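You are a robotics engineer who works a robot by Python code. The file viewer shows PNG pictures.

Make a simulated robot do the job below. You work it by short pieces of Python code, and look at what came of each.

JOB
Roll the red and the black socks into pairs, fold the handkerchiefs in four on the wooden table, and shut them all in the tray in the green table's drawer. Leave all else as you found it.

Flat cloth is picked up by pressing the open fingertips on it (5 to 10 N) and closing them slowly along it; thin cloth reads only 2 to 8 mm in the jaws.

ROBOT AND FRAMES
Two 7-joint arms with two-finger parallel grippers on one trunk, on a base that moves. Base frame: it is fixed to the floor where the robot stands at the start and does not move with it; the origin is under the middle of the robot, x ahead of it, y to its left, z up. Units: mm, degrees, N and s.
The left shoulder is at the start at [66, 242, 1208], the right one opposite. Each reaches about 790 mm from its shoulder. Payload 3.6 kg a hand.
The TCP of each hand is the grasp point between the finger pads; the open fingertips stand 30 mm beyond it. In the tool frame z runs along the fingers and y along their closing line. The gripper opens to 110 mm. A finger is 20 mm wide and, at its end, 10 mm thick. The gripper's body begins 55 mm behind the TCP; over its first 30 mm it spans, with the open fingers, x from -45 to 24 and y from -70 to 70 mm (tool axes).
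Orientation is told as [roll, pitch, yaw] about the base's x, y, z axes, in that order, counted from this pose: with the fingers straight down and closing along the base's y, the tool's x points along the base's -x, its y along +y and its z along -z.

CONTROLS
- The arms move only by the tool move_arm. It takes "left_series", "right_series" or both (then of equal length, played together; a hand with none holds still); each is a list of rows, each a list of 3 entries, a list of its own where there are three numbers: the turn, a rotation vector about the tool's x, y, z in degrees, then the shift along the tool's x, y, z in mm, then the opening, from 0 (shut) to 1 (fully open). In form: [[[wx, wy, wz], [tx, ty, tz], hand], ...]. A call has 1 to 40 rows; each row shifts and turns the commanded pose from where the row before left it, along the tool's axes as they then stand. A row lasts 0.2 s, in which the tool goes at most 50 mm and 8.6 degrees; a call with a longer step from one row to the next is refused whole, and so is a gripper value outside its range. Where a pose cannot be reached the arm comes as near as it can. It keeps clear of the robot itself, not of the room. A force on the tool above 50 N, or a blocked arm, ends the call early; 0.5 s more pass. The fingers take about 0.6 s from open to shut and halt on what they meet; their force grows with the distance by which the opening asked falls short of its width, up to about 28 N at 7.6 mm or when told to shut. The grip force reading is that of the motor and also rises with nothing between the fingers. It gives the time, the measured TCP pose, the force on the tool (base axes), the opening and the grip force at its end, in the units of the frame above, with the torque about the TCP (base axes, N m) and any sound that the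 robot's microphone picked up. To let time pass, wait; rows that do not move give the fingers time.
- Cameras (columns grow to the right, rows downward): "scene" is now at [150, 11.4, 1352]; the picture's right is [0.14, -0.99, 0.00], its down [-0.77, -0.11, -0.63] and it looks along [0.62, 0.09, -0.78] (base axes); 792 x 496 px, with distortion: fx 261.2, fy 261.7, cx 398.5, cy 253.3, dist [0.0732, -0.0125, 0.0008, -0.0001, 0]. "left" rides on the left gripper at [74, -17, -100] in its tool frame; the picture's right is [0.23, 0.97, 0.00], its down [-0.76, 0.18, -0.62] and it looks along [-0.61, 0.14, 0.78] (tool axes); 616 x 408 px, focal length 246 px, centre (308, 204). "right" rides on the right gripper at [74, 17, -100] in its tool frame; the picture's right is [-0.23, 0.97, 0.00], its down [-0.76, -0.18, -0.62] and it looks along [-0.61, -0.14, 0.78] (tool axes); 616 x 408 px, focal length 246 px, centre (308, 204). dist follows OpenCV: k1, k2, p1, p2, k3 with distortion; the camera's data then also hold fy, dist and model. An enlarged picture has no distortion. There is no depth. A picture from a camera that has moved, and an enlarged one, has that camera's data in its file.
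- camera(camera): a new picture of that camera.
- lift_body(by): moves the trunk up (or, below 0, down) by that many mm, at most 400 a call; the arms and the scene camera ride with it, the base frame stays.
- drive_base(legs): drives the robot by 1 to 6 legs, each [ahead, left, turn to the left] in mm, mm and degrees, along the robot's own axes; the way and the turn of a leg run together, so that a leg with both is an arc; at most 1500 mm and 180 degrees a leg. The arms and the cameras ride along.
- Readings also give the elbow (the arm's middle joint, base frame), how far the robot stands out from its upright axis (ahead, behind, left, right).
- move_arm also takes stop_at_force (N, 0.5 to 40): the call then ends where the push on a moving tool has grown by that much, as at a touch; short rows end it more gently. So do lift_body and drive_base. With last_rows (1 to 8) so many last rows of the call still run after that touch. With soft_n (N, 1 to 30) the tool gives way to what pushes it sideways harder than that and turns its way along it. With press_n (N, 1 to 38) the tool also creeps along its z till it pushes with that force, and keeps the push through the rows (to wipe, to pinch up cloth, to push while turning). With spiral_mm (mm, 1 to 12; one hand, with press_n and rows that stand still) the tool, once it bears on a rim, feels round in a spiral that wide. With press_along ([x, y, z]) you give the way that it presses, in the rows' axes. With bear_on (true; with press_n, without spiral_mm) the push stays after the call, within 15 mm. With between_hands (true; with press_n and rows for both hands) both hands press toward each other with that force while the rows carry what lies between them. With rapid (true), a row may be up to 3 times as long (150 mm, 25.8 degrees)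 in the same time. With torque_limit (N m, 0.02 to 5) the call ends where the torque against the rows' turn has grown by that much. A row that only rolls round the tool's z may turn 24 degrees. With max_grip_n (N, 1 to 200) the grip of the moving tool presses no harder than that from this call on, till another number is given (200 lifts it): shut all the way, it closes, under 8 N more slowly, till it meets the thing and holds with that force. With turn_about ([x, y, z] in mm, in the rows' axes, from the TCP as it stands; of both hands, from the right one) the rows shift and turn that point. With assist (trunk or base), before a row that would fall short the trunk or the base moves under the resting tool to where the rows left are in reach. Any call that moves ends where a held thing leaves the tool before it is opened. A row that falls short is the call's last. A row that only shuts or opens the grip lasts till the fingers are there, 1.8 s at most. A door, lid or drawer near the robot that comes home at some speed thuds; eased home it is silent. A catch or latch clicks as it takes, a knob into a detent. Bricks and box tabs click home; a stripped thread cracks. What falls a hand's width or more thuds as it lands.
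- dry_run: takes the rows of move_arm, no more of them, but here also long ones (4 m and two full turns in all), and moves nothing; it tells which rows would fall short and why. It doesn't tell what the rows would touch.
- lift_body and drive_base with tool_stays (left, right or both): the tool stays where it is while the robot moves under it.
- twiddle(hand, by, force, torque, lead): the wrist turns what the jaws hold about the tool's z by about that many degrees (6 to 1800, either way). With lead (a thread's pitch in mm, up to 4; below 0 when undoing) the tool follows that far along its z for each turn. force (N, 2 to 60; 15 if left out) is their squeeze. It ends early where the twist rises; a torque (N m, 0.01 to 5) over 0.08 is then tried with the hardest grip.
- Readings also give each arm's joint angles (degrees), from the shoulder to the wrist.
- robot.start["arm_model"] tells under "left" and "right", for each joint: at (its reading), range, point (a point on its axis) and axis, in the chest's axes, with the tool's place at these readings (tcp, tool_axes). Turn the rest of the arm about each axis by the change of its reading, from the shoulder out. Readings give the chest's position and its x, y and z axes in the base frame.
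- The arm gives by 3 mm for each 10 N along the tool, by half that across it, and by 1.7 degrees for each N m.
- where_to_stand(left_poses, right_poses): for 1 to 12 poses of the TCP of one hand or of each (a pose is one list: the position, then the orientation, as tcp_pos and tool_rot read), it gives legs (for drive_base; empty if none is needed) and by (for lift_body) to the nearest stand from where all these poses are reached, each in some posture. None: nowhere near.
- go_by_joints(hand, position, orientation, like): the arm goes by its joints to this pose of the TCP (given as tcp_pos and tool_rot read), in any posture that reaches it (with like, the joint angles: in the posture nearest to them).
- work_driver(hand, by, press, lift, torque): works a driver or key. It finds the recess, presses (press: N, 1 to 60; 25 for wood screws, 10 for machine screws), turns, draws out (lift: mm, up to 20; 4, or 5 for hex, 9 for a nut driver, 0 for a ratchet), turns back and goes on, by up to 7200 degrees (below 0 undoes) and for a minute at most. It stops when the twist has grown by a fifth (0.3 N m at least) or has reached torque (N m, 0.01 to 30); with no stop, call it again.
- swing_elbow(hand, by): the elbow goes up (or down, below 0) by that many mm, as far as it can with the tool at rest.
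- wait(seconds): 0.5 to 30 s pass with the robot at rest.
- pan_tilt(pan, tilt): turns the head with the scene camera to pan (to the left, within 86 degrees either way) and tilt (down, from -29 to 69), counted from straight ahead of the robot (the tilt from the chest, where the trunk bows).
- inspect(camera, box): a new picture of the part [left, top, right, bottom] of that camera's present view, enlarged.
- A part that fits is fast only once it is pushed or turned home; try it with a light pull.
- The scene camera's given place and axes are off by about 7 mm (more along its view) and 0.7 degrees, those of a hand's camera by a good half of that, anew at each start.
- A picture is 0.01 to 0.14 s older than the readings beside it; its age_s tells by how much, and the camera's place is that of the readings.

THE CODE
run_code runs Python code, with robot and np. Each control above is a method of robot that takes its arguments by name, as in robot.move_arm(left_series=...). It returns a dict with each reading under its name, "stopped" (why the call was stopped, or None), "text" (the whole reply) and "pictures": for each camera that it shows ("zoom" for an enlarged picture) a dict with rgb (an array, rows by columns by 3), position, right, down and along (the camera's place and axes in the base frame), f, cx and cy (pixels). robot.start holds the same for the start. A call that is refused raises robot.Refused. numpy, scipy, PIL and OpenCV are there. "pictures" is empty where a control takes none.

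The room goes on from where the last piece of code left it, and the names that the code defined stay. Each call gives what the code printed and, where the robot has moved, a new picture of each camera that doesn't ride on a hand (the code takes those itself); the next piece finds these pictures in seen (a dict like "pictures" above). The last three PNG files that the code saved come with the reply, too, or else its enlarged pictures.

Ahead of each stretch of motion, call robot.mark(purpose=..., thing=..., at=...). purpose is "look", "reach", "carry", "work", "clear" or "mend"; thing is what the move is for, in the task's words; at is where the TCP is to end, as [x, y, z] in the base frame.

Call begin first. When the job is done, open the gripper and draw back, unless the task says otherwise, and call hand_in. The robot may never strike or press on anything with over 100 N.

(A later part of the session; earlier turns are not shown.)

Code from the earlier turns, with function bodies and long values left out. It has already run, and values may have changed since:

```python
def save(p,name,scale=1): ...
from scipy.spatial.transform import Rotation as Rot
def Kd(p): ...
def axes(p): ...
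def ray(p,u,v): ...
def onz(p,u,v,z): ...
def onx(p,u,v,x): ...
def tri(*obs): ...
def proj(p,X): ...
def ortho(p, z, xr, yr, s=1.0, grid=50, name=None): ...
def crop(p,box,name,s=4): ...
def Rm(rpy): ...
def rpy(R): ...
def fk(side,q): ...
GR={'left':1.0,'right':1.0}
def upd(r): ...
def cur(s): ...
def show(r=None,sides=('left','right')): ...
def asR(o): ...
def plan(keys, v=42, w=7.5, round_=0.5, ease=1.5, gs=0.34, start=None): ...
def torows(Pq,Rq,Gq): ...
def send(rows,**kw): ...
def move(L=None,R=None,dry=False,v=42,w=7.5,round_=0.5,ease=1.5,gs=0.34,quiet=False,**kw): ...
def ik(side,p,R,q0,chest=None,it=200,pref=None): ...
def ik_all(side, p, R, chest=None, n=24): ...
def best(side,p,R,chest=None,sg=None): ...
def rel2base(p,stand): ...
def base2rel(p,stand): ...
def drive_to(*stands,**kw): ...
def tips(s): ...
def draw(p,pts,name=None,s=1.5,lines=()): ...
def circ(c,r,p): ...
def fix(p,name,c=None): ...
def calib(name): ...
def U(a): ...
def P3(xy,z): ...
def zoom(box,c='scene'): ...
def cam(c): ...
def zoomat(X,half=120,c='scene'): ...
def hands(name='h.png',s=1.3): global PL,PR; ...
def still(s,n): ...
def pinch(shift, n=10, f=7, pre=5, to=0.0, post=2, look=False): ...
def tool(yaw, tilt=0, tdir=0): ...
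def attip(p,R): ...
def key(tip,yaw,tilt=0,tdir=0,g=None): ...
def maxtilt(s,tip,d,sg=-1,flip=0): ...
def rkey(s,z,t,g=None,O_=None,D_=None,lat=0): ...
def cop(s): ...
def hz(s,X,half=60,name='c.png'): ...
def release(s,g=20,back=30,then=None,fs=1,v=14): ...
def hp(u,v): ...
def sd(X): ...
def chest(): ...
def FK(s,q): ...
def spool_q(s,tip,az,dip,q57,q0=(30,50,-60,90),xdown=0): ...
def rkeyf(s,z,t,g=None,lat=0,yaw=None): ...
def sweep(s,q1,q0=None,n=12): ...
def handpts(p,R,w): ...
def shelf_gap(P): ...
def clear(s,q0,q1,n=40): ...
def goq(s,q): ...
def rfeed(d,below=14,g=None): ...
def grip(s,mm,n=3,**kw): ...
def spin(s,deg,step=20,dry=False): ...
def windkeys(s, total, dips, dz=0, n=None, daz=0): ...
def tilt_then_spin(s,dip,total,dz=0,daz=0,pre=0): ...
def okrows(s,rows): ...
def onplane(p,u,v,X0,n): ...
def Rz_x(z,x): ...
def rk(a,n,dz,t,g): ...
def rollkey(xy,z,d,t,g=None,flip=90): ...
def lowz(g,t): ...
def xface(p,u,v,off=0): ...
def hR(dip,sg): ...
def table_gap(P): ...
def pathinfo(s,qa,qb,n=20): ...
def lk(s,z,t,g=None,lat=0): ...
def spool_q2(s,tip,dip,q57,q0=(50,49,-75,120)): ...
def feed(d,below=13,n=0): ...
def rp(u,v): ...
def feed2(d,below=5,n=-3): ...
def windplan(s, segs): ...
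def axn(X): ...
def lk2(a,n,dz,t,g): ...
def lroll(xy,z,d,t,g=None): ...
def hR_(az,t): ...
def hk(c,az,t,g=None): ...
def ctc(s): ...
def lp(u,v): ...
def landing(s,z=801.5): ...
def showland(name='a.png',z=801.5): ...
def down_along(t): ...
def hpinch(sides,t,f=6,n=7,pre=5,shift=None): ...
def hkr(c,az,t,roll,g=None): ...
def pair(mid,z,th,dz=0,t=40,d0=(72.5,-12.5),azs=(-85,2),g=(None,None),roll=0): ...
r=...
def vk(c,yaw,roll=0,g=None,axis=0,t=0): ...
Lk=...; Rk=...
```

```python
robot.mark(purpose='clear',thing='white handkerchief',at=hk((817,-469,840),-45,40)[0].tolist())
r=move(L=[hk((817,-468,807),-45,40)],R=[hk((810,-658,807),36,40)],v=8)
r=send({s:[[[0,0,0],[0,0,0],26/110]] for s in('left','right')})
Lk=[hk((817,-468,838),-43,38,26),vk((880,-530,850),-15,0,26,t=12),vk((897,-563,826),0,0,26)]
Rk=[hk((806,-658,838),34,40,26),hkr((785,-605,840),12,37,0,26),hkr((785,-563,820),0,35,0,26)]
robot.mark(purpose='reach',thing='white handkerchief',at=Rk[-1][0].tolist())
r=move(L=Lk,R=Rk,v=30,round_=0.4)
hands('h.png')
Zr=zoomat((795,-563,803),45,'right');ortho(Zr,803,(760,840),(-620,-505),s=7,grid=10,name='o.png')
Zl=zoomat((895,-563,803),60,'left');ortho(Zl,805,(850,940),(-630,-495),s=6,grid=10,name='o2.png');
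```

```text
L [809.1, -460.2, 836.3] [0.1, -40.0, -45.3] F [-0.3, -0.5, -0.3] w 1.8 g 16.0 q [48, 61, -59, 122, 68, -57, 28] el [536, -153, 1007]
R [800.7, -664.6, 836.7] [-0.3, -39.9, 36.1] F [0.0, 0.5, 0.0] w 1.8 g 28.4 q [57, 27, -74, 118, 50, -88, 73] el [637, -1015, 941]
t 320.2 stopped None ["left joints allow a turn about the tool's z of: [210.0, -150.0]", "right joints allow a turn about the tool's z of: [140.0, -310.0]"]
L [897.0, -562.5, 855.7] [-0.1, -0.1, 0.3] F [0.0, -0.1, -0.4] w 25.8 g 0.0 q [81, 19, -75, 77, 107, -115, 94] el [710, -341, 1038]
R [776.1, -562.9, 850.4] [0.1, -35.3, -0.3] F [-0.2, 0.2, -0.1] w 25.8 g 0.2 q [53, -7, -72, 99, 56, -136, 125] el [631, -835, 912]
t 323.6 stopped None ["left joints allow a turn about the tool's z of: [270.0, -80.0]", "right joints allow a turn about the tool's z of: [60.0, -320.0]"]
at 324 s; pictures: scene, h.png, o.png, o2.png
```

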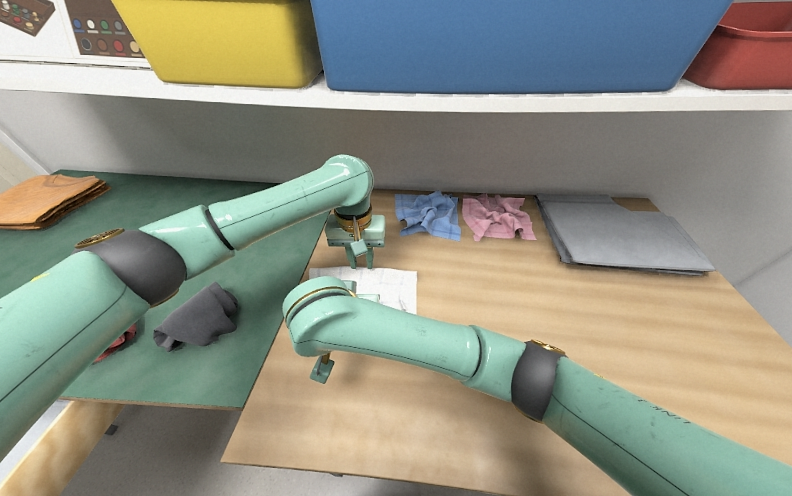

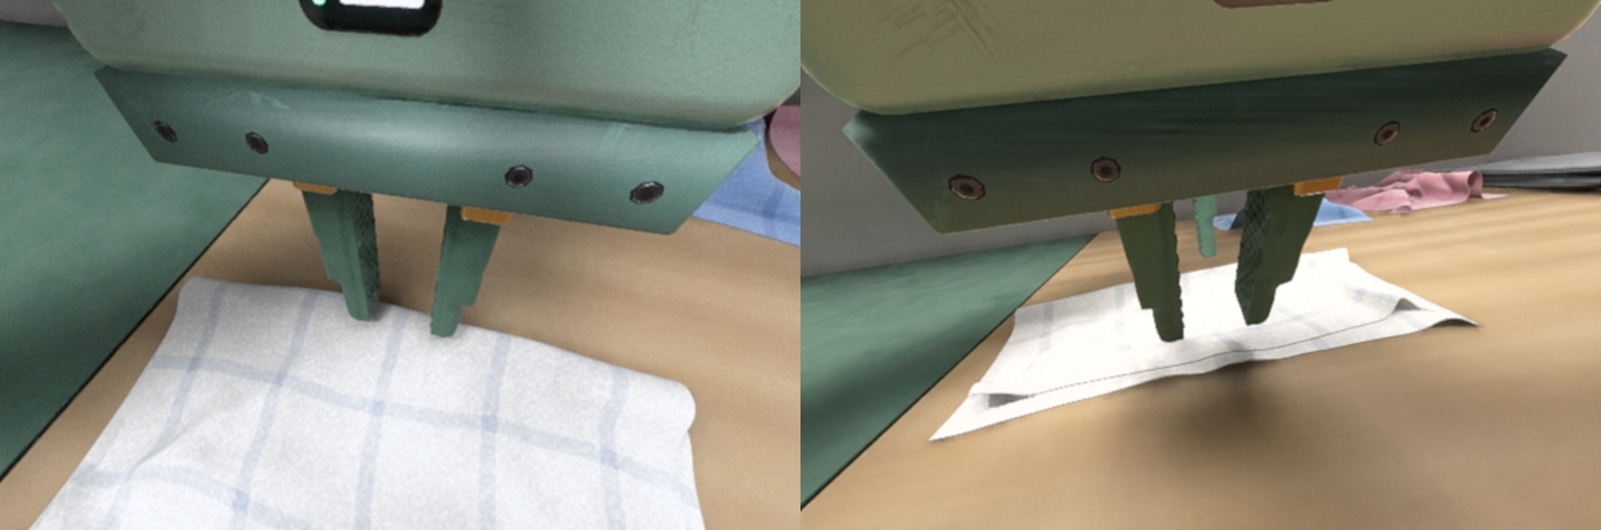

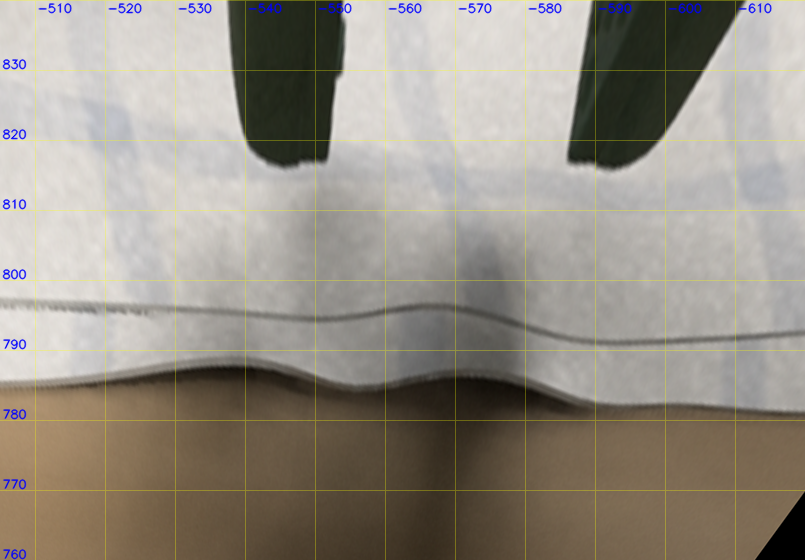

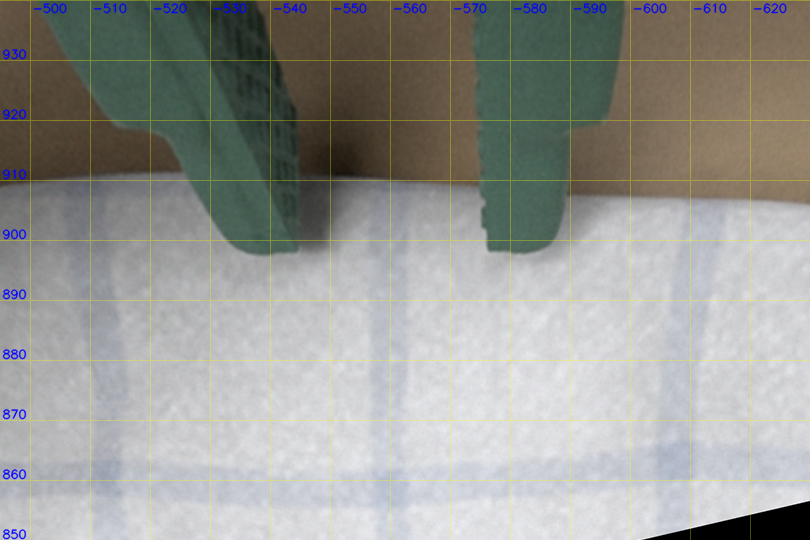

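```python
def spinch(sides,t,f=6,pre=4,step=5.5,last=9):
    pa=down_along(t)
    if pre:
        r=send({s:still(s,pre) for s in sides},press_n=f,press_along=pa);show(r,sides)
    n=int(np.ceil((max(GR[s] for s in sides)*110-last)/step))
    rows={s:[[[0,0,0],[0,0.001,0],(GR[s]*110+(last-GR[s]*110)*(i+1)/n)/110] for i in range(n)]+[[[0,0,0],[0,0,0],0]]*3 for s in sides}
    r=send(rows,press_n=f,press_along=pa);show(r,sides);return r
r=move(L=[vk((896,-563,815),0,0,26),vk((896,-563,805.5),0,0,26)],R=[hkr((788.5,-566,812),0,35,0,26),hkr((788.5,-566,804),0,35,0,26)],v=10)
Zr=hz('right',(790,-566,803),30,'r0.png')
r=spinch(('left','right'),20)
print(ctc('right'),cur('left')[0])
Zr=hz('right',(790,-566,803),30,'r.png');Zl=hz('left',(896,-563,803),45,'l.png')
```

```text
L [896.6, -563.1, 835.9] [-0.1, 0.4, -0.3] F [-0.1, 0.0, -0.3] w 25.8 g 0.1 q [79, 18, -75, 76, 105, -113, 91] el [707, -345, 1027]
R [779.4, -566.5, 834.4] [-0.1, -34.7, 0.2] F [0.3, 0.2, 0.1] w 25.8 g 0.1 q [53, -5, -74, 98, 54, -132, 123] el [633, -843, 912]
t 324.7 stopped None ["left joints allow a turn about the tool's z of: [260.0, -80.0]", "right joints allow a turn about the tool's z of: [70.0, -320.0]"]
L [894.5, -563.1, 833.3] [-0.2, 0.1, -0.3] F [1.2, 0.9, 7.4] w 25.8 g 0.1 q [78, 18, -75, 76, 104, -112, 91] el [706, -344, 1025]
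R [780.0, -566.1, 831.9] [0.0, -34.9, 0.1] F [-0.5, -0.5, 6.3] w 25.8 g 0.1 q [53, -5, -74, 97, 53, -131, 123] el [634, -843, 912]
t 325.7 stopped None ["left joints allow a turn about the tool's z of: [260.0, -80.0]", "right joints allow a turn about the tool's z of: [70.0, -320.0]"]
L [893.7, -563.5, 833.6] [-0.2, 0.2, 0.1] F [-1.4, -0.7, 6.5] w 2.0 g 13.4 q [78, 18, -75, 76, 104, -112, 91] el [706, -344, 1025]
R [780.3, -566.1, 832.1] [0.4, -35.3, -0.1] F [0.4, 1.5, 6.5] w 2.0 g 28.1 q [53, -5, -74, 97, 52, -130, 123] el [633, -844, 912]
t 332.9 stopped None ["left joints allow a turn about the tool's z of: [260.0, -80.0]", "right joints allow a turn about the tool's z of: [70.0, -320.0]"]
[ 789.5 -565.9  801.8] [ 893.7 -563.5  833.6]
at 333 s; pictures: scene, r0.png, r.png, l.png
```

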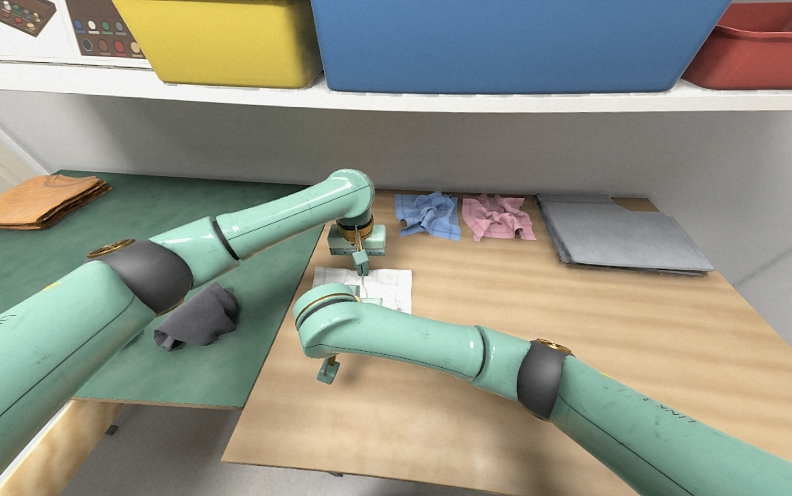

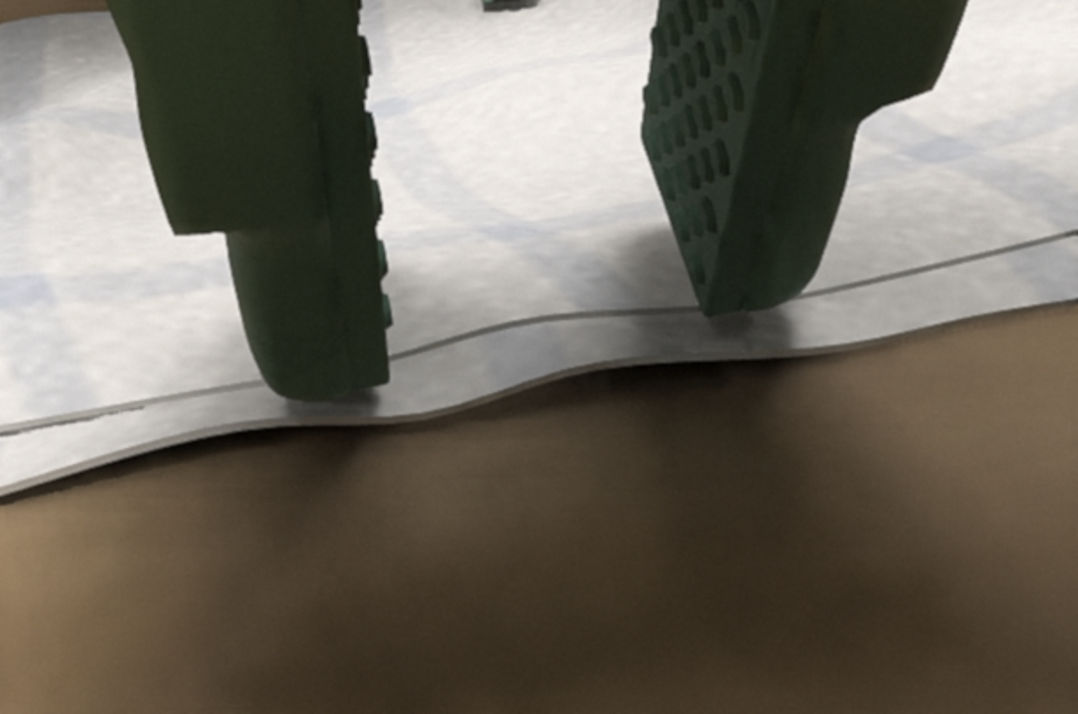

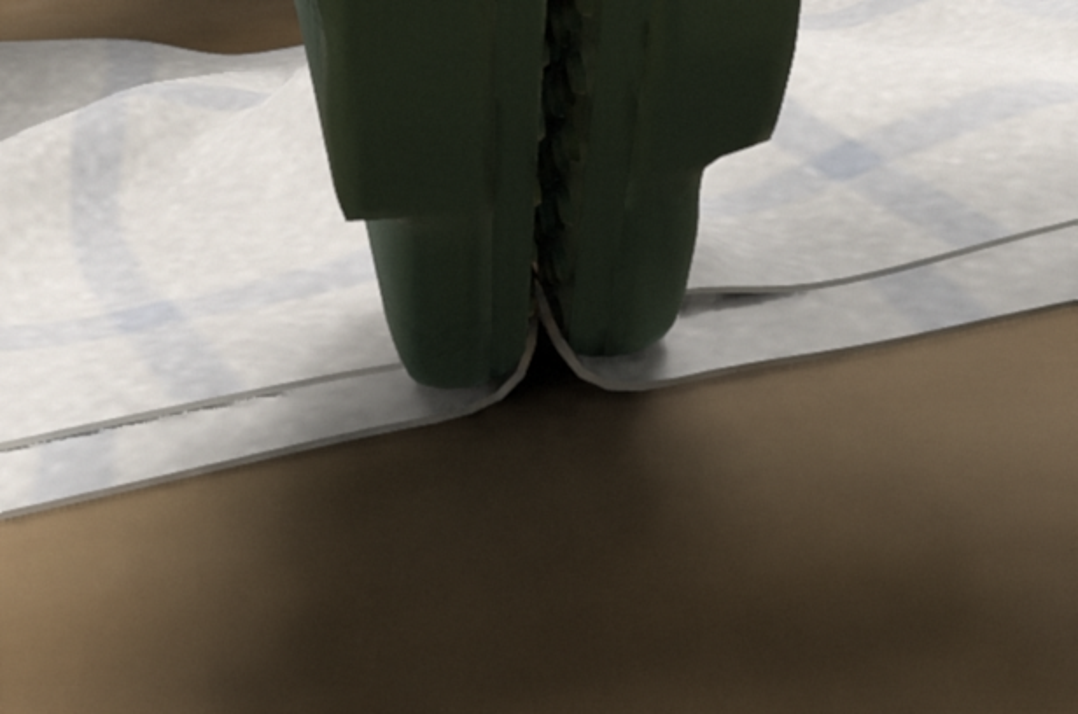

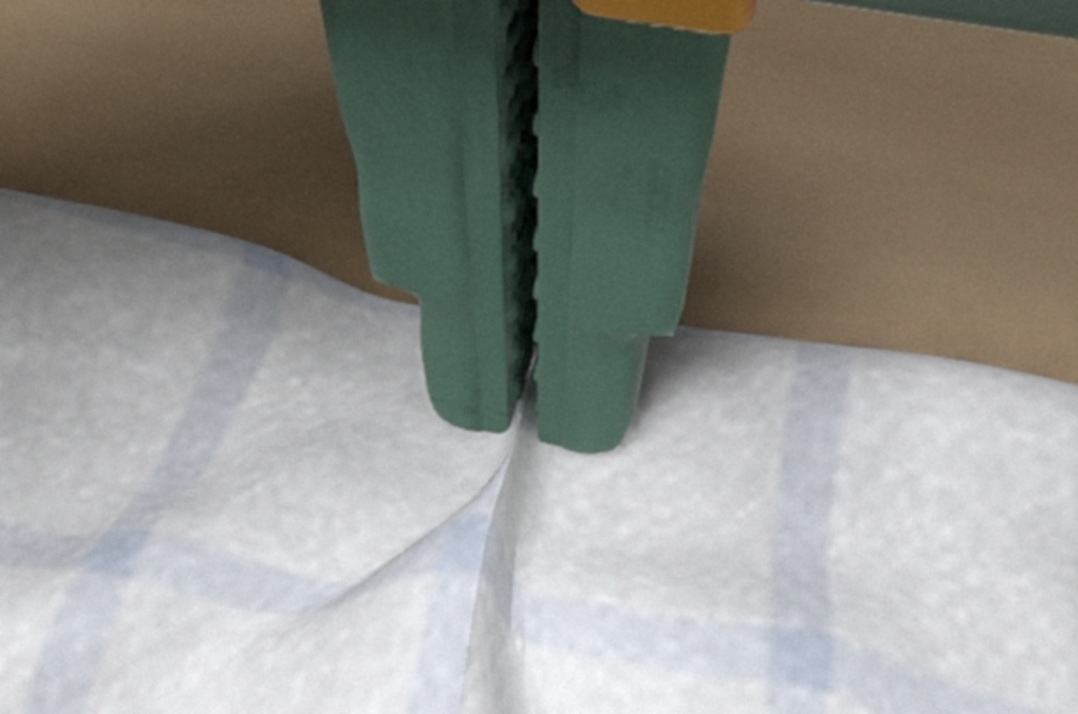

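```python
def spine(n,z,roll=0,d=(104,2.5),t=35,g=None,dz=0):
    return vk((n[0]+d[0],n[1]+d[1],z+1.5+dz),0,roll,g),hkr((n[0],n[1],z),0,t,roll,g)
ks=[spine((787,-564),826),spine((768,-525),890),spine((748,-486),935)]
Lk,Rk=[k[0] for k in ks],[k[1] for k in ks]
r=move(L=Lk,R=Rk,dry=True,v=24)
if 'every row' in r['text']:
    robot.mark(purpose='work',thing='white handkerchief',at=Rk[-1][0].tolist())
    r=move(L=Lk,R=Rk,v=24)
    hands('h.png')
```

```text
9 rows: every row is in reach
L [851.4, -483.6, 963.0] [0.3, -0.4, 0.0] F [-0.6, 0.1, -0.4] w 2.0 g 12.9 q [94, 37, -77, 99, 128, -123, 104] el [686, -250, 1109]
R [740.7, -485.8, 962.5] [-0.2, -34.3, 0.0] F [0.6, 0.3, -0.1] w 2.0 g 28.5 q [97, -20, -90, 90, 99, -128, 152] el [704, -766, 1117]
t 335.9 stopped None ["left joints allow a turn about the tool's z of: [300.0, -110.0]", "right joints allow a turn about the tool's z of: [20.0, -330.0]"]
at 336 s; pictures: scene, h.png
```

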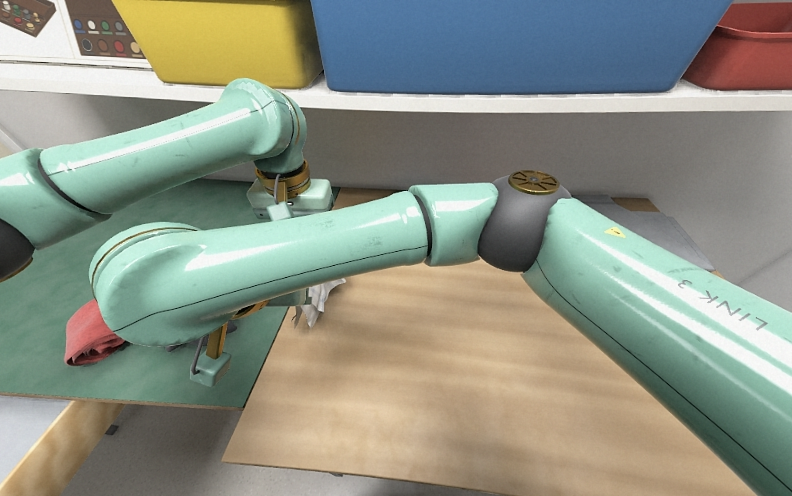

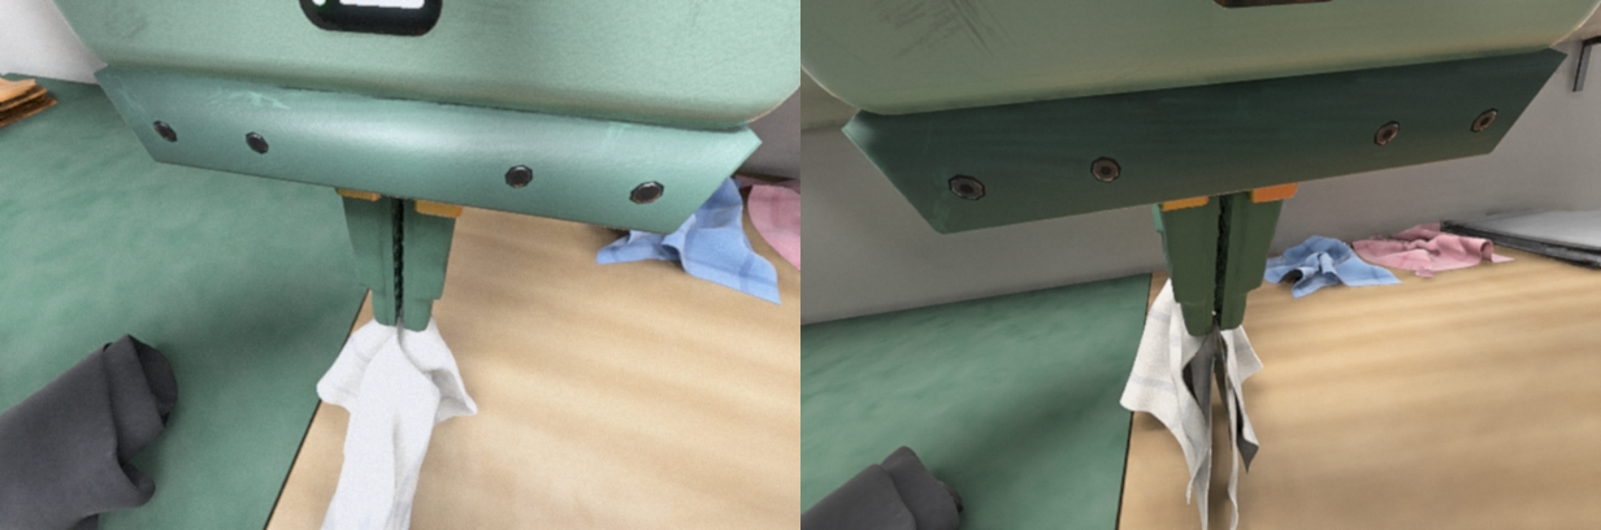

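```python
print('far right',tri(lp(477,413),rp(1263,371)))
print('far left',tri(lp(317,389),rp(1121,404)))
Zr=hz('right',(790,-486,860),75,'r.png')
for roll,yend in((35,-630),(30,-640),(25,-650)):
    ks=[spine((748,-520),912,5),spine((746,-570),885,roll*.5),spine((744,yend+20),835,roll*.9),spine((744,yend),811,roll)]
    move(L=[k[0] for k in ks],R=[k[1] for k in ks],dry=True,v=20)
```

```text
far right (array([ 843.2, -536. ,  834.5]), [1.0, 1.0])
far left (array([ 833.5, -426.9,  840.7]), [2.0, 2.0])
12 rows: every row is in reach
13 rows: every row is in reach
13 rows: every row is in reach
at 338 s; pictures: scene, r.png
```

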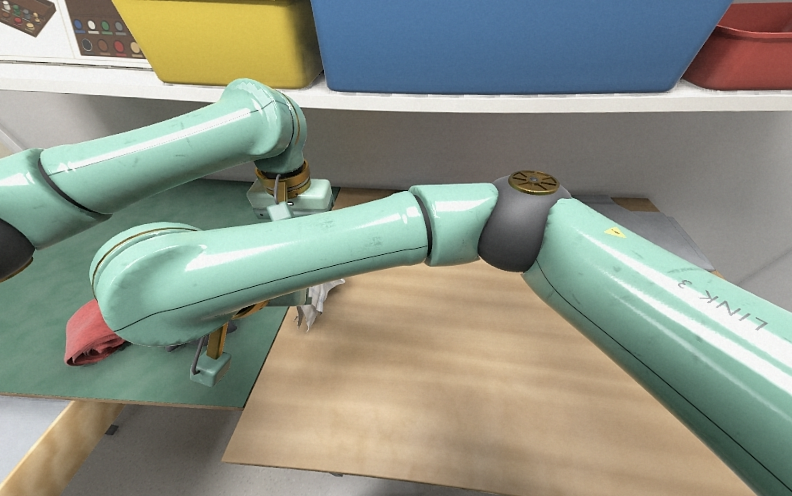

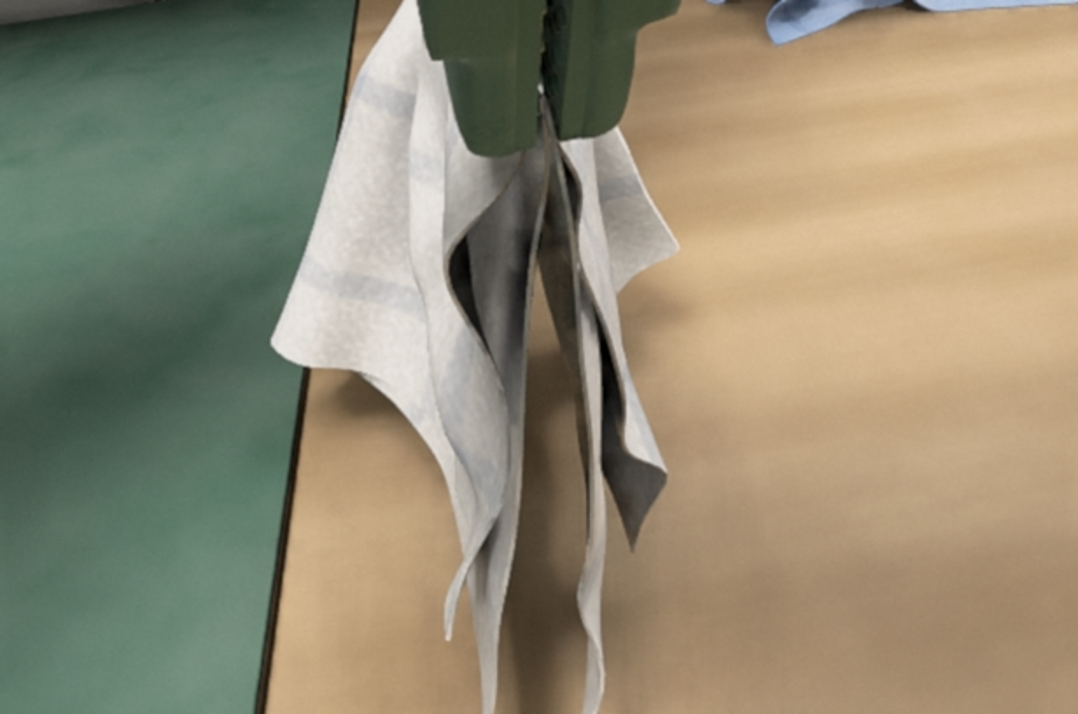

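```python
ks=[spine((748,-500),930,18),spine((747,-535),905,33),spine((745,-590),868,34),spine((744,-630),828,34),spine((744,-640),812,34)]
Lk,Rk=[k[0] for k in ks],[k[1] for k in ks]
r=move(L=Lk,R=Rk,dry=True,v=18)
if 'every row' in r['text']:
    robot.mark(purpose='work',thing='white handkerchief',at=Rk[-1][0].tolist())
    r=move(L=Lk,R=Rk,v=18,stop_at_force=None) if False else move(L=Lk,R=Rk,v=18)
    hands('h.png')
    Z=zoomat((800,-580,810),95);save(Z,'z.png',1.4)
```

```text
15 rows: every row is in reach
L [847.3, -654.8, 837.7] [34.0, 0.5, 0.0] F [-0.2, -0.1, 0.1] w 2.0 g 13.7 q [89, -14, -102, 51, 125, -136, 117] el [709, -518, 1069]
R [735.8, -657.9, 837.2] [39.3, -28.6, -21.1] F [0.5, 0.3, -0.1] w 2.0 g 27.6 q [70, 30, -99, 130, 34, -83, 145] el [663, -1031, 988]
t 341.1 stopped None ["left joints allow a turn about the tool's z of: [300.0, -70.0]", "right joints allow a turn about the tool's z of: [100.0, -360.0]"]
at 341 s; pictures: scene, h.png, z.png
```

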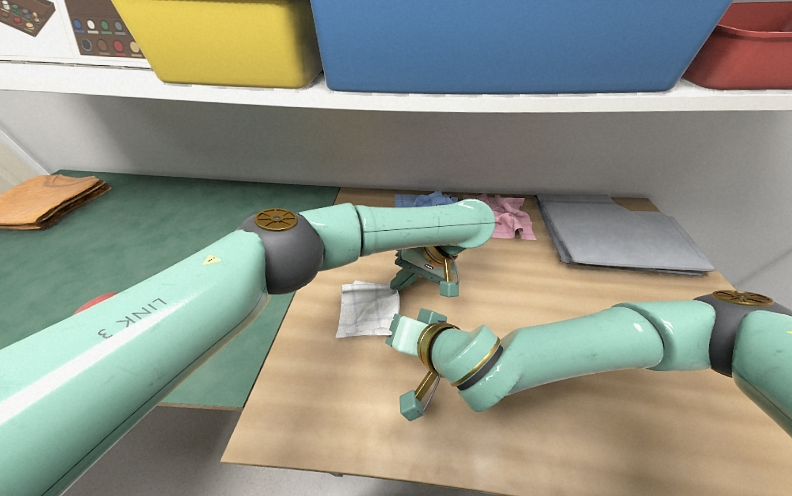

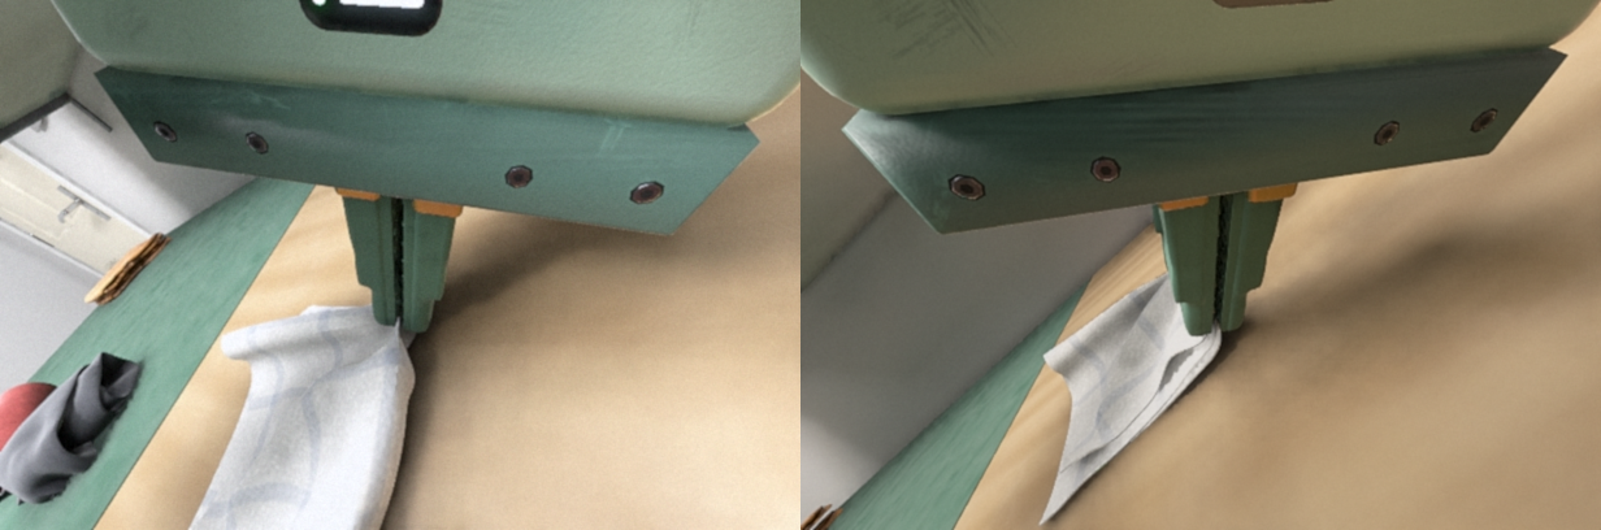

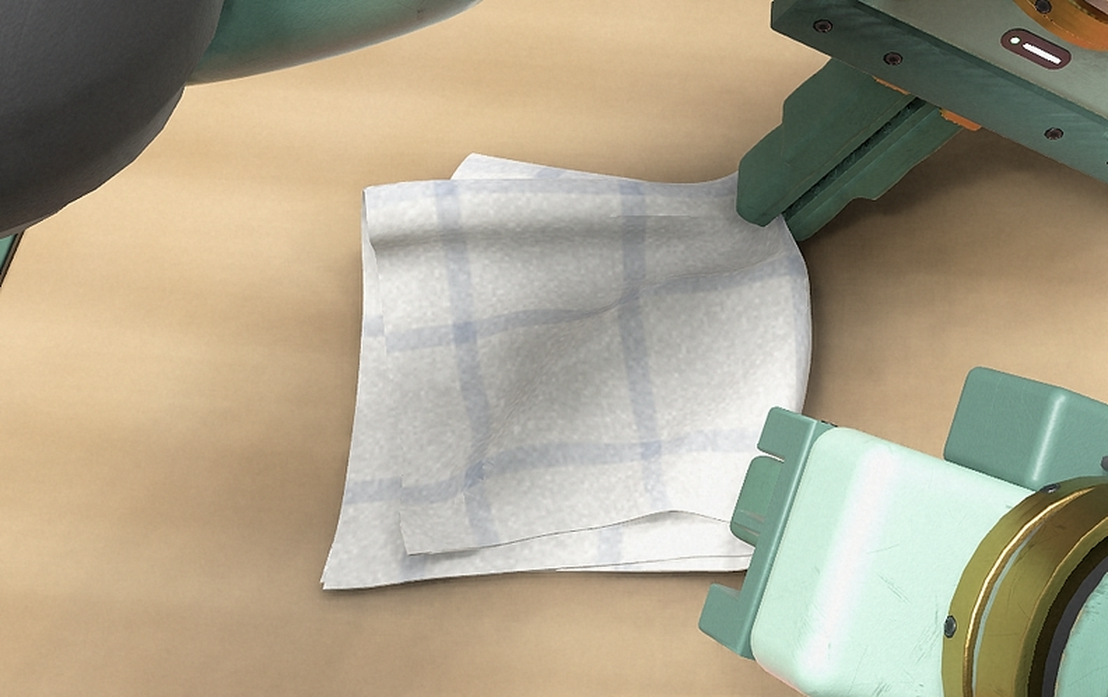

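```python
robot.mark(purpose='clear',thing='white handkerchief',at=[738,-680,880])
r=send({s:[[[0,0,0],[0,3.5,0],8/110],[[0,0,0],[0,3.5,0],15/110]] for s in('left','right')})
k1=spine((743,-655),830,34,g=16);k2=spine((743,-665),862,22,g=20)
Lk=[k1[0],k2[0],hk((900,-575,875),-20,22,26),hk((1000,-560,858),-38,41,26)]
Rk=[k1[1],k2[1],hk((810,-745,875),25,38,26),hk((975,-742,858),38,41,26)]
r=move(L=Lk,R=Rk,dry=True,v=[16,30,40,40])
if 'every row' in r['text']:
    robot.mark(purpose='reach',thing='blue handkerchief',at=Lk[-1][0].tolist())
    r=move(L=Lk,R=Rk,v=[16,30,40,40],round_=0.4)
    Z=zoomat((800,-580,810),95);save(Z,'z.png',1.4)
    hands('h.png')
```

```text
15 rows: every row is in reach
L [990.8, -552.5, 887.4] [0.5, -41.0, -38.4] F [-0.2, -0.3, -0.1] w 25.0 g 0.0 q [71, 29, -62, 84, 74, -68, 28] el [674, -287, 1004]
R [965.2, -749.8, 887.4] [0.0, -40.9, 38.0] F [-0.3, 0.1, 0.2] w 27.0 g 0.0 q [92, 34, -97, 91, 75, -48, 43] el [692, -1049, 1092]
t 345.9 stopped None ["left joints allow a turn about the tool's z of: [200.0, -150.0]", "right joints allow a turn about the tool's z of: [130.0, -250.0]"]
at 346 s; pictures: scene, z.png, h.png
```

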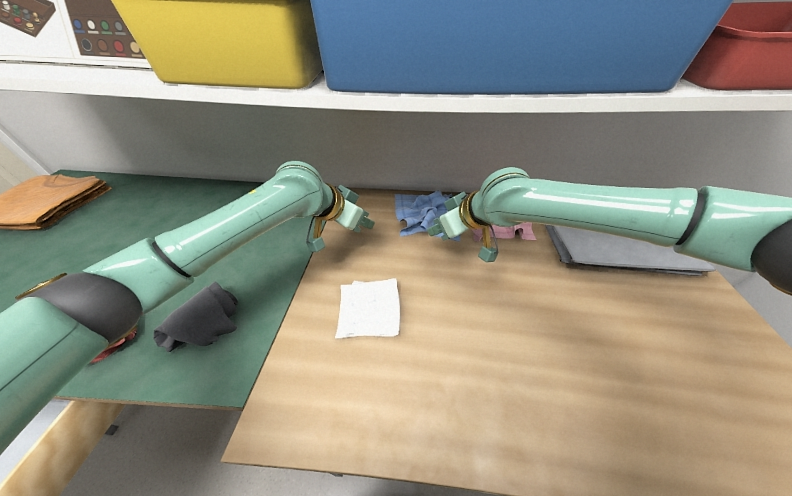

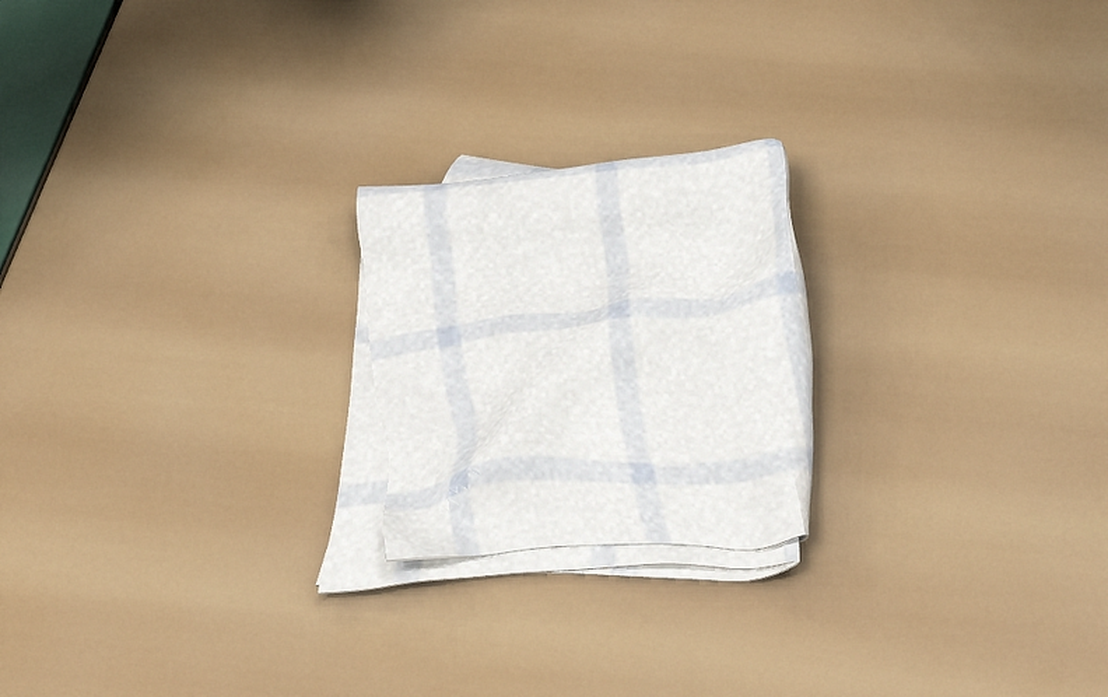

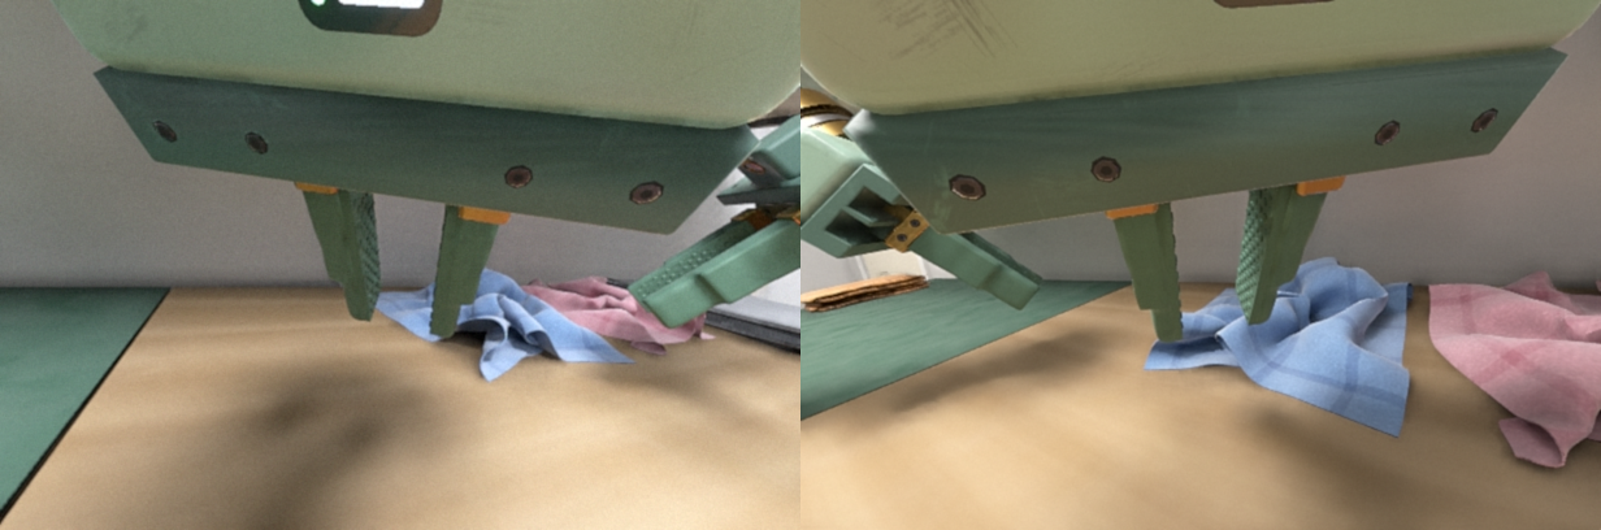

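```python
robot.mark(purpose='reach',thing='blue handkerchief',at=[987,-632,887])
r=drive_to((329,-735,0))
hands('h.png')
Zl=hz('left',(1055,-660,810),55,'l.png')
Z=zoomat((1090,-730,810),110);save(Z,'z.png',1.4)
```

```text
L [987.0, -635.3, 887.6] [0.2, -41.1, -38.5] F [-0.2, -0.4, -0.6] w 25.0 g 0.1 q [71, 29, -62, 84, 74, -68, 28] el [671, -368, 1003]
R [961.2, -831.7, 886.8] [0.0, -40.9, 37.8] F [0.3, -0.5, -0.4] w 27.0 g 0.0 q [92, 34, -97, 91, 75, -48, 43] el [687, -1130, 1091]
t 347.3 stopped None []
[331.7, -734.3, -0.2] [397.7, -737.3, 1139.6]
at 347 s; pictures: scene, h.png, l.png, z.png
```

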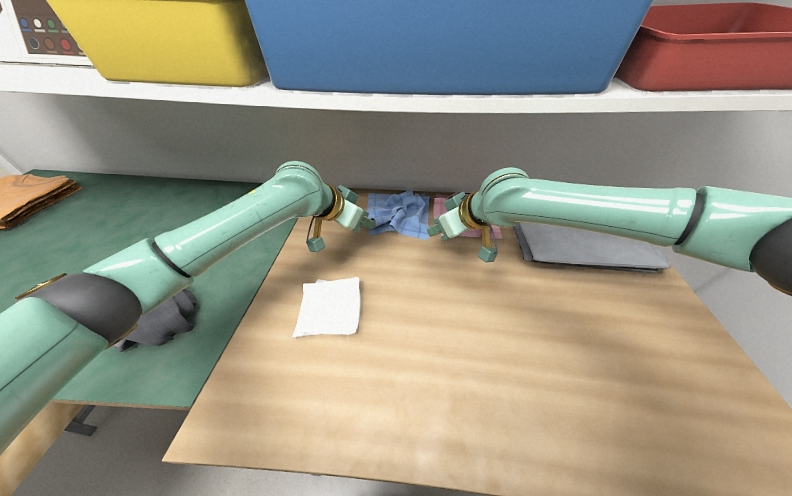

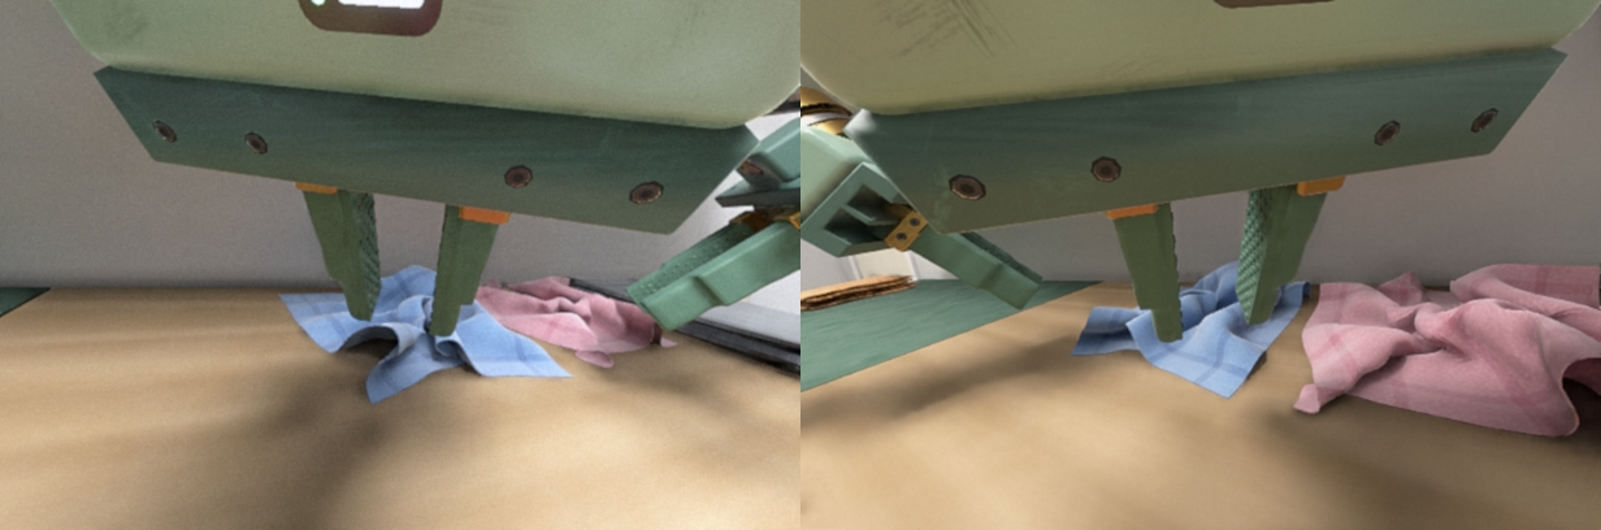

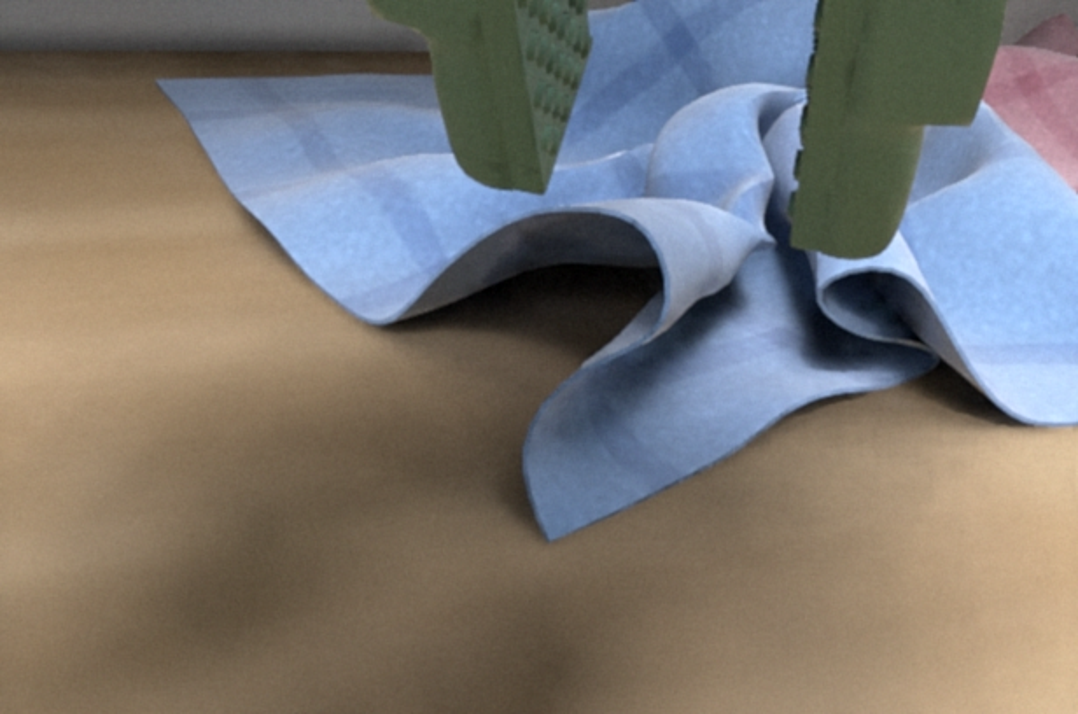

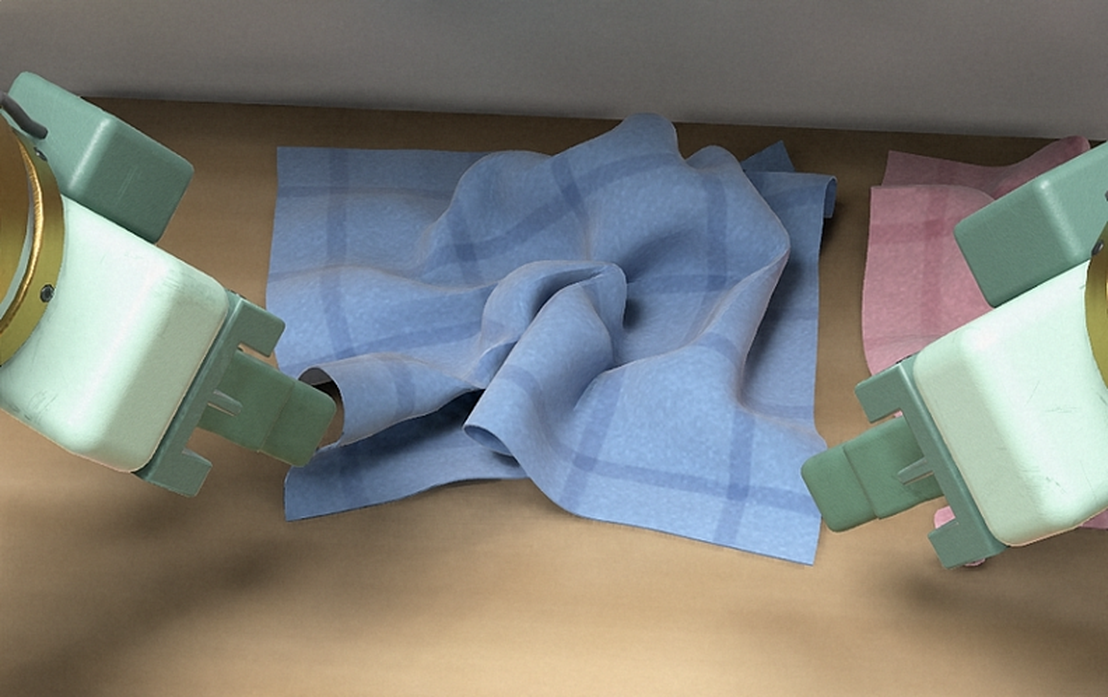

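```python
def hzp(zz,u,v):
    H,W=zz['rgb'].shape[:2];return (zz,W-1-u*W/1078,H-1-v*H/714)
s=1.4
print('L corner',tri((Z,286/s,520/s),hzp(Zl,550,541),rp(1073,354)),onz(Z,286/s,520/s,801.5),onz(*hzp(Zl,550,541),801.5))
print('R corner',tri((Z,812/s,564/s),lp(571,377),rp(1228,398)),onz(Z,812/s,564/s,801.5),onz(*rp(1228,398),801.5))
print('edge pts',onz(Z,400/s,498/s,802),onz(Z,570/s,512/s,802),onz(Z,822/s,450/s,803))
print('wave',tri((Z,343/s,410/s),hzp(Zl,663,285)),tri((Z,318/s,366/s),hzp(Zl,585,207)),tri((Z,288/s,475/s),hzp(Zl,527,440)),tri((Z,338/s,442/s),hzp(Zl,655,335)))
ortho(Z,802,(980,1120),(-840,-620),s=4.5,grid=20,name='o2.png');
```

```text
L corner (array([1026.1, -650.5,  798.4]), [2.4, 0.9, 1.6]) [1019.9 -650.1  801.5] [1023.3 -649.5  801.5]
R corner (array([1006. , -806.8,  800.2]), [2.7, 2.6, 0.6]) [1001.  -805.7  801.5] [1004.2 -808.4  801.5]
edge pts [1029.  -683.8  802. ] [1022.7 -734.9  802. ] [1049.2 -812.   803. ]
wave (array([1035.6, -668.3,  830.5]), [0.4, 0.4]) (array([1047.4, -660.6,  837.7]), [0.2, 0.2]) (array([1033.4, -650. ,  808.8]), [1.2, 1.2]) (array([1030.9, -666.2,  824. ]), [1.0, 1.0])
at 347 s; pictures: o2.png
```

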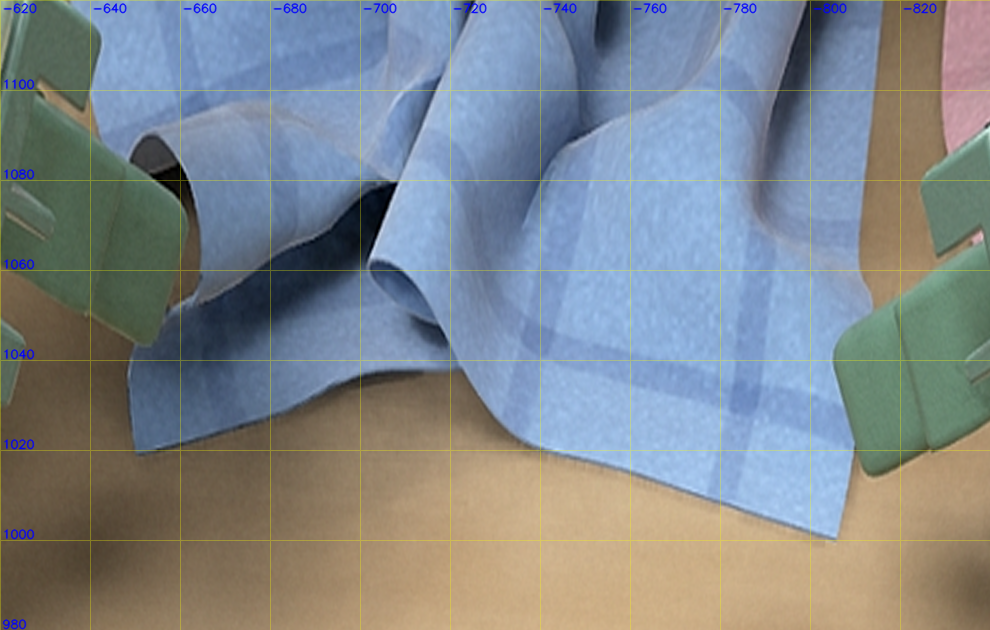

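```python
Lk=[hk((1015,-665,822),-8,42,22),hk((1030,-668,808),-8,42,22),hk((1037,-668,804),-8,42,22)]
Rk=[hk((1014,-800,828),36,42,26),hk((1023,-794,812),35,42,26),hk((1024,-793,804),35,42,26)]
r=move(L=Lk,R=Rk,dry=True,v=[28,12,8])
if 'every row' in r['text']:
    robot.mark(purpose='reach',thing='blue handkerchief',at=Lk[-1][0].tolist())
    r=move(L=Lk,R=Rk,v=[28,12,8],round_=0.3)
    Zl=hz('left',(1040,-668,808),35,'l0.png')
    pa=down_along(42)
    r=send({s:still(s,3) for s in('left','right')},press_n=5,press_along=pa);show(r)
    dl=cur('left')[1].T@np.array([-25,4,0.])/4
    r=send({'left':[[[0,0,0],dl.tolist(),GR['left']]]*4,'right':still('right',4)},press_n=5,press_along=pa);show(r)
    Zl=hz('left',ctc('left'),35,'l.png');Zr=hz('right',ctc('right'),35,'r.png')
```

```text
9 rows: every row is in reach
L [1024.5, -665.9, 833.1] [0.1, -42.3, -8.0] F [0.0, -0.2, 0.0] w 22.0 g 0.1 q [68, 13, -63, 68, 44, -72, 66] el [684, -452, 977]
R [1014.1, -800.5, 834.4] [-0.2, -41.9, 35.2] F [-0.2, 0.2, 0.1] w 27.0 g 0.0 q [86, 21, -96, 68, 75, -41, 35] el [707, -1064, 1056]
t 350.2 stopped None ["left joints allow a turn about the tool's z of: [270.0, -150.0]", "right joints allow a turn about the tool's z of: [150.0, -230.0]"]
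L [1024.5, -665.9, 831.2] [-0.3, -42.2, -7.8] F [-0.6, 0.6, 4.7] w 21.8 g 0.0 q [68, 12, -63, 68, 44, -71, 66] el [684, -453, 976]
R [1013.6, -799.9, 831.6] [-0.3, -42.3, 35.4] F [-0.6, -0.1, 4.9] w 27.0 g 0.0 q [86, 21, -96, 68, 74, -40, 35] el [706, -1063, 1053]
t 351.6 stopped None ["left joints allow a turn about the tool's z of: [270.0, -150.0]", "right joints allow a turn about the tool's z of: [150.0, -230.0]"]
L [999.0, -662.1, 831.2] [-0.1, -42.3, -8.0] F [1.2, -0.7, 3.9] w 22.0 g 0.2 q [65, 16, -63, 77, 44, -76, 70] el [673, -435, 964]
R [1014.0, -799.7, 831.5] [-0.1, -42.5, 34.8] F [-0.4, 0.1, 5.0] w 24.0 g 0.4 q [86, 21, -95, 68, 73, -40, 35] el [706, -1063, 1053]
t 353.0 stopped None ["left joints allow a turn about the tool's z of: [290.0, -140.0]", "right joints allow a turn about the tool's z of: [150.0, -230.0]"]
at 353 s; pictures: scene, l0.png, l.png, r.png
```

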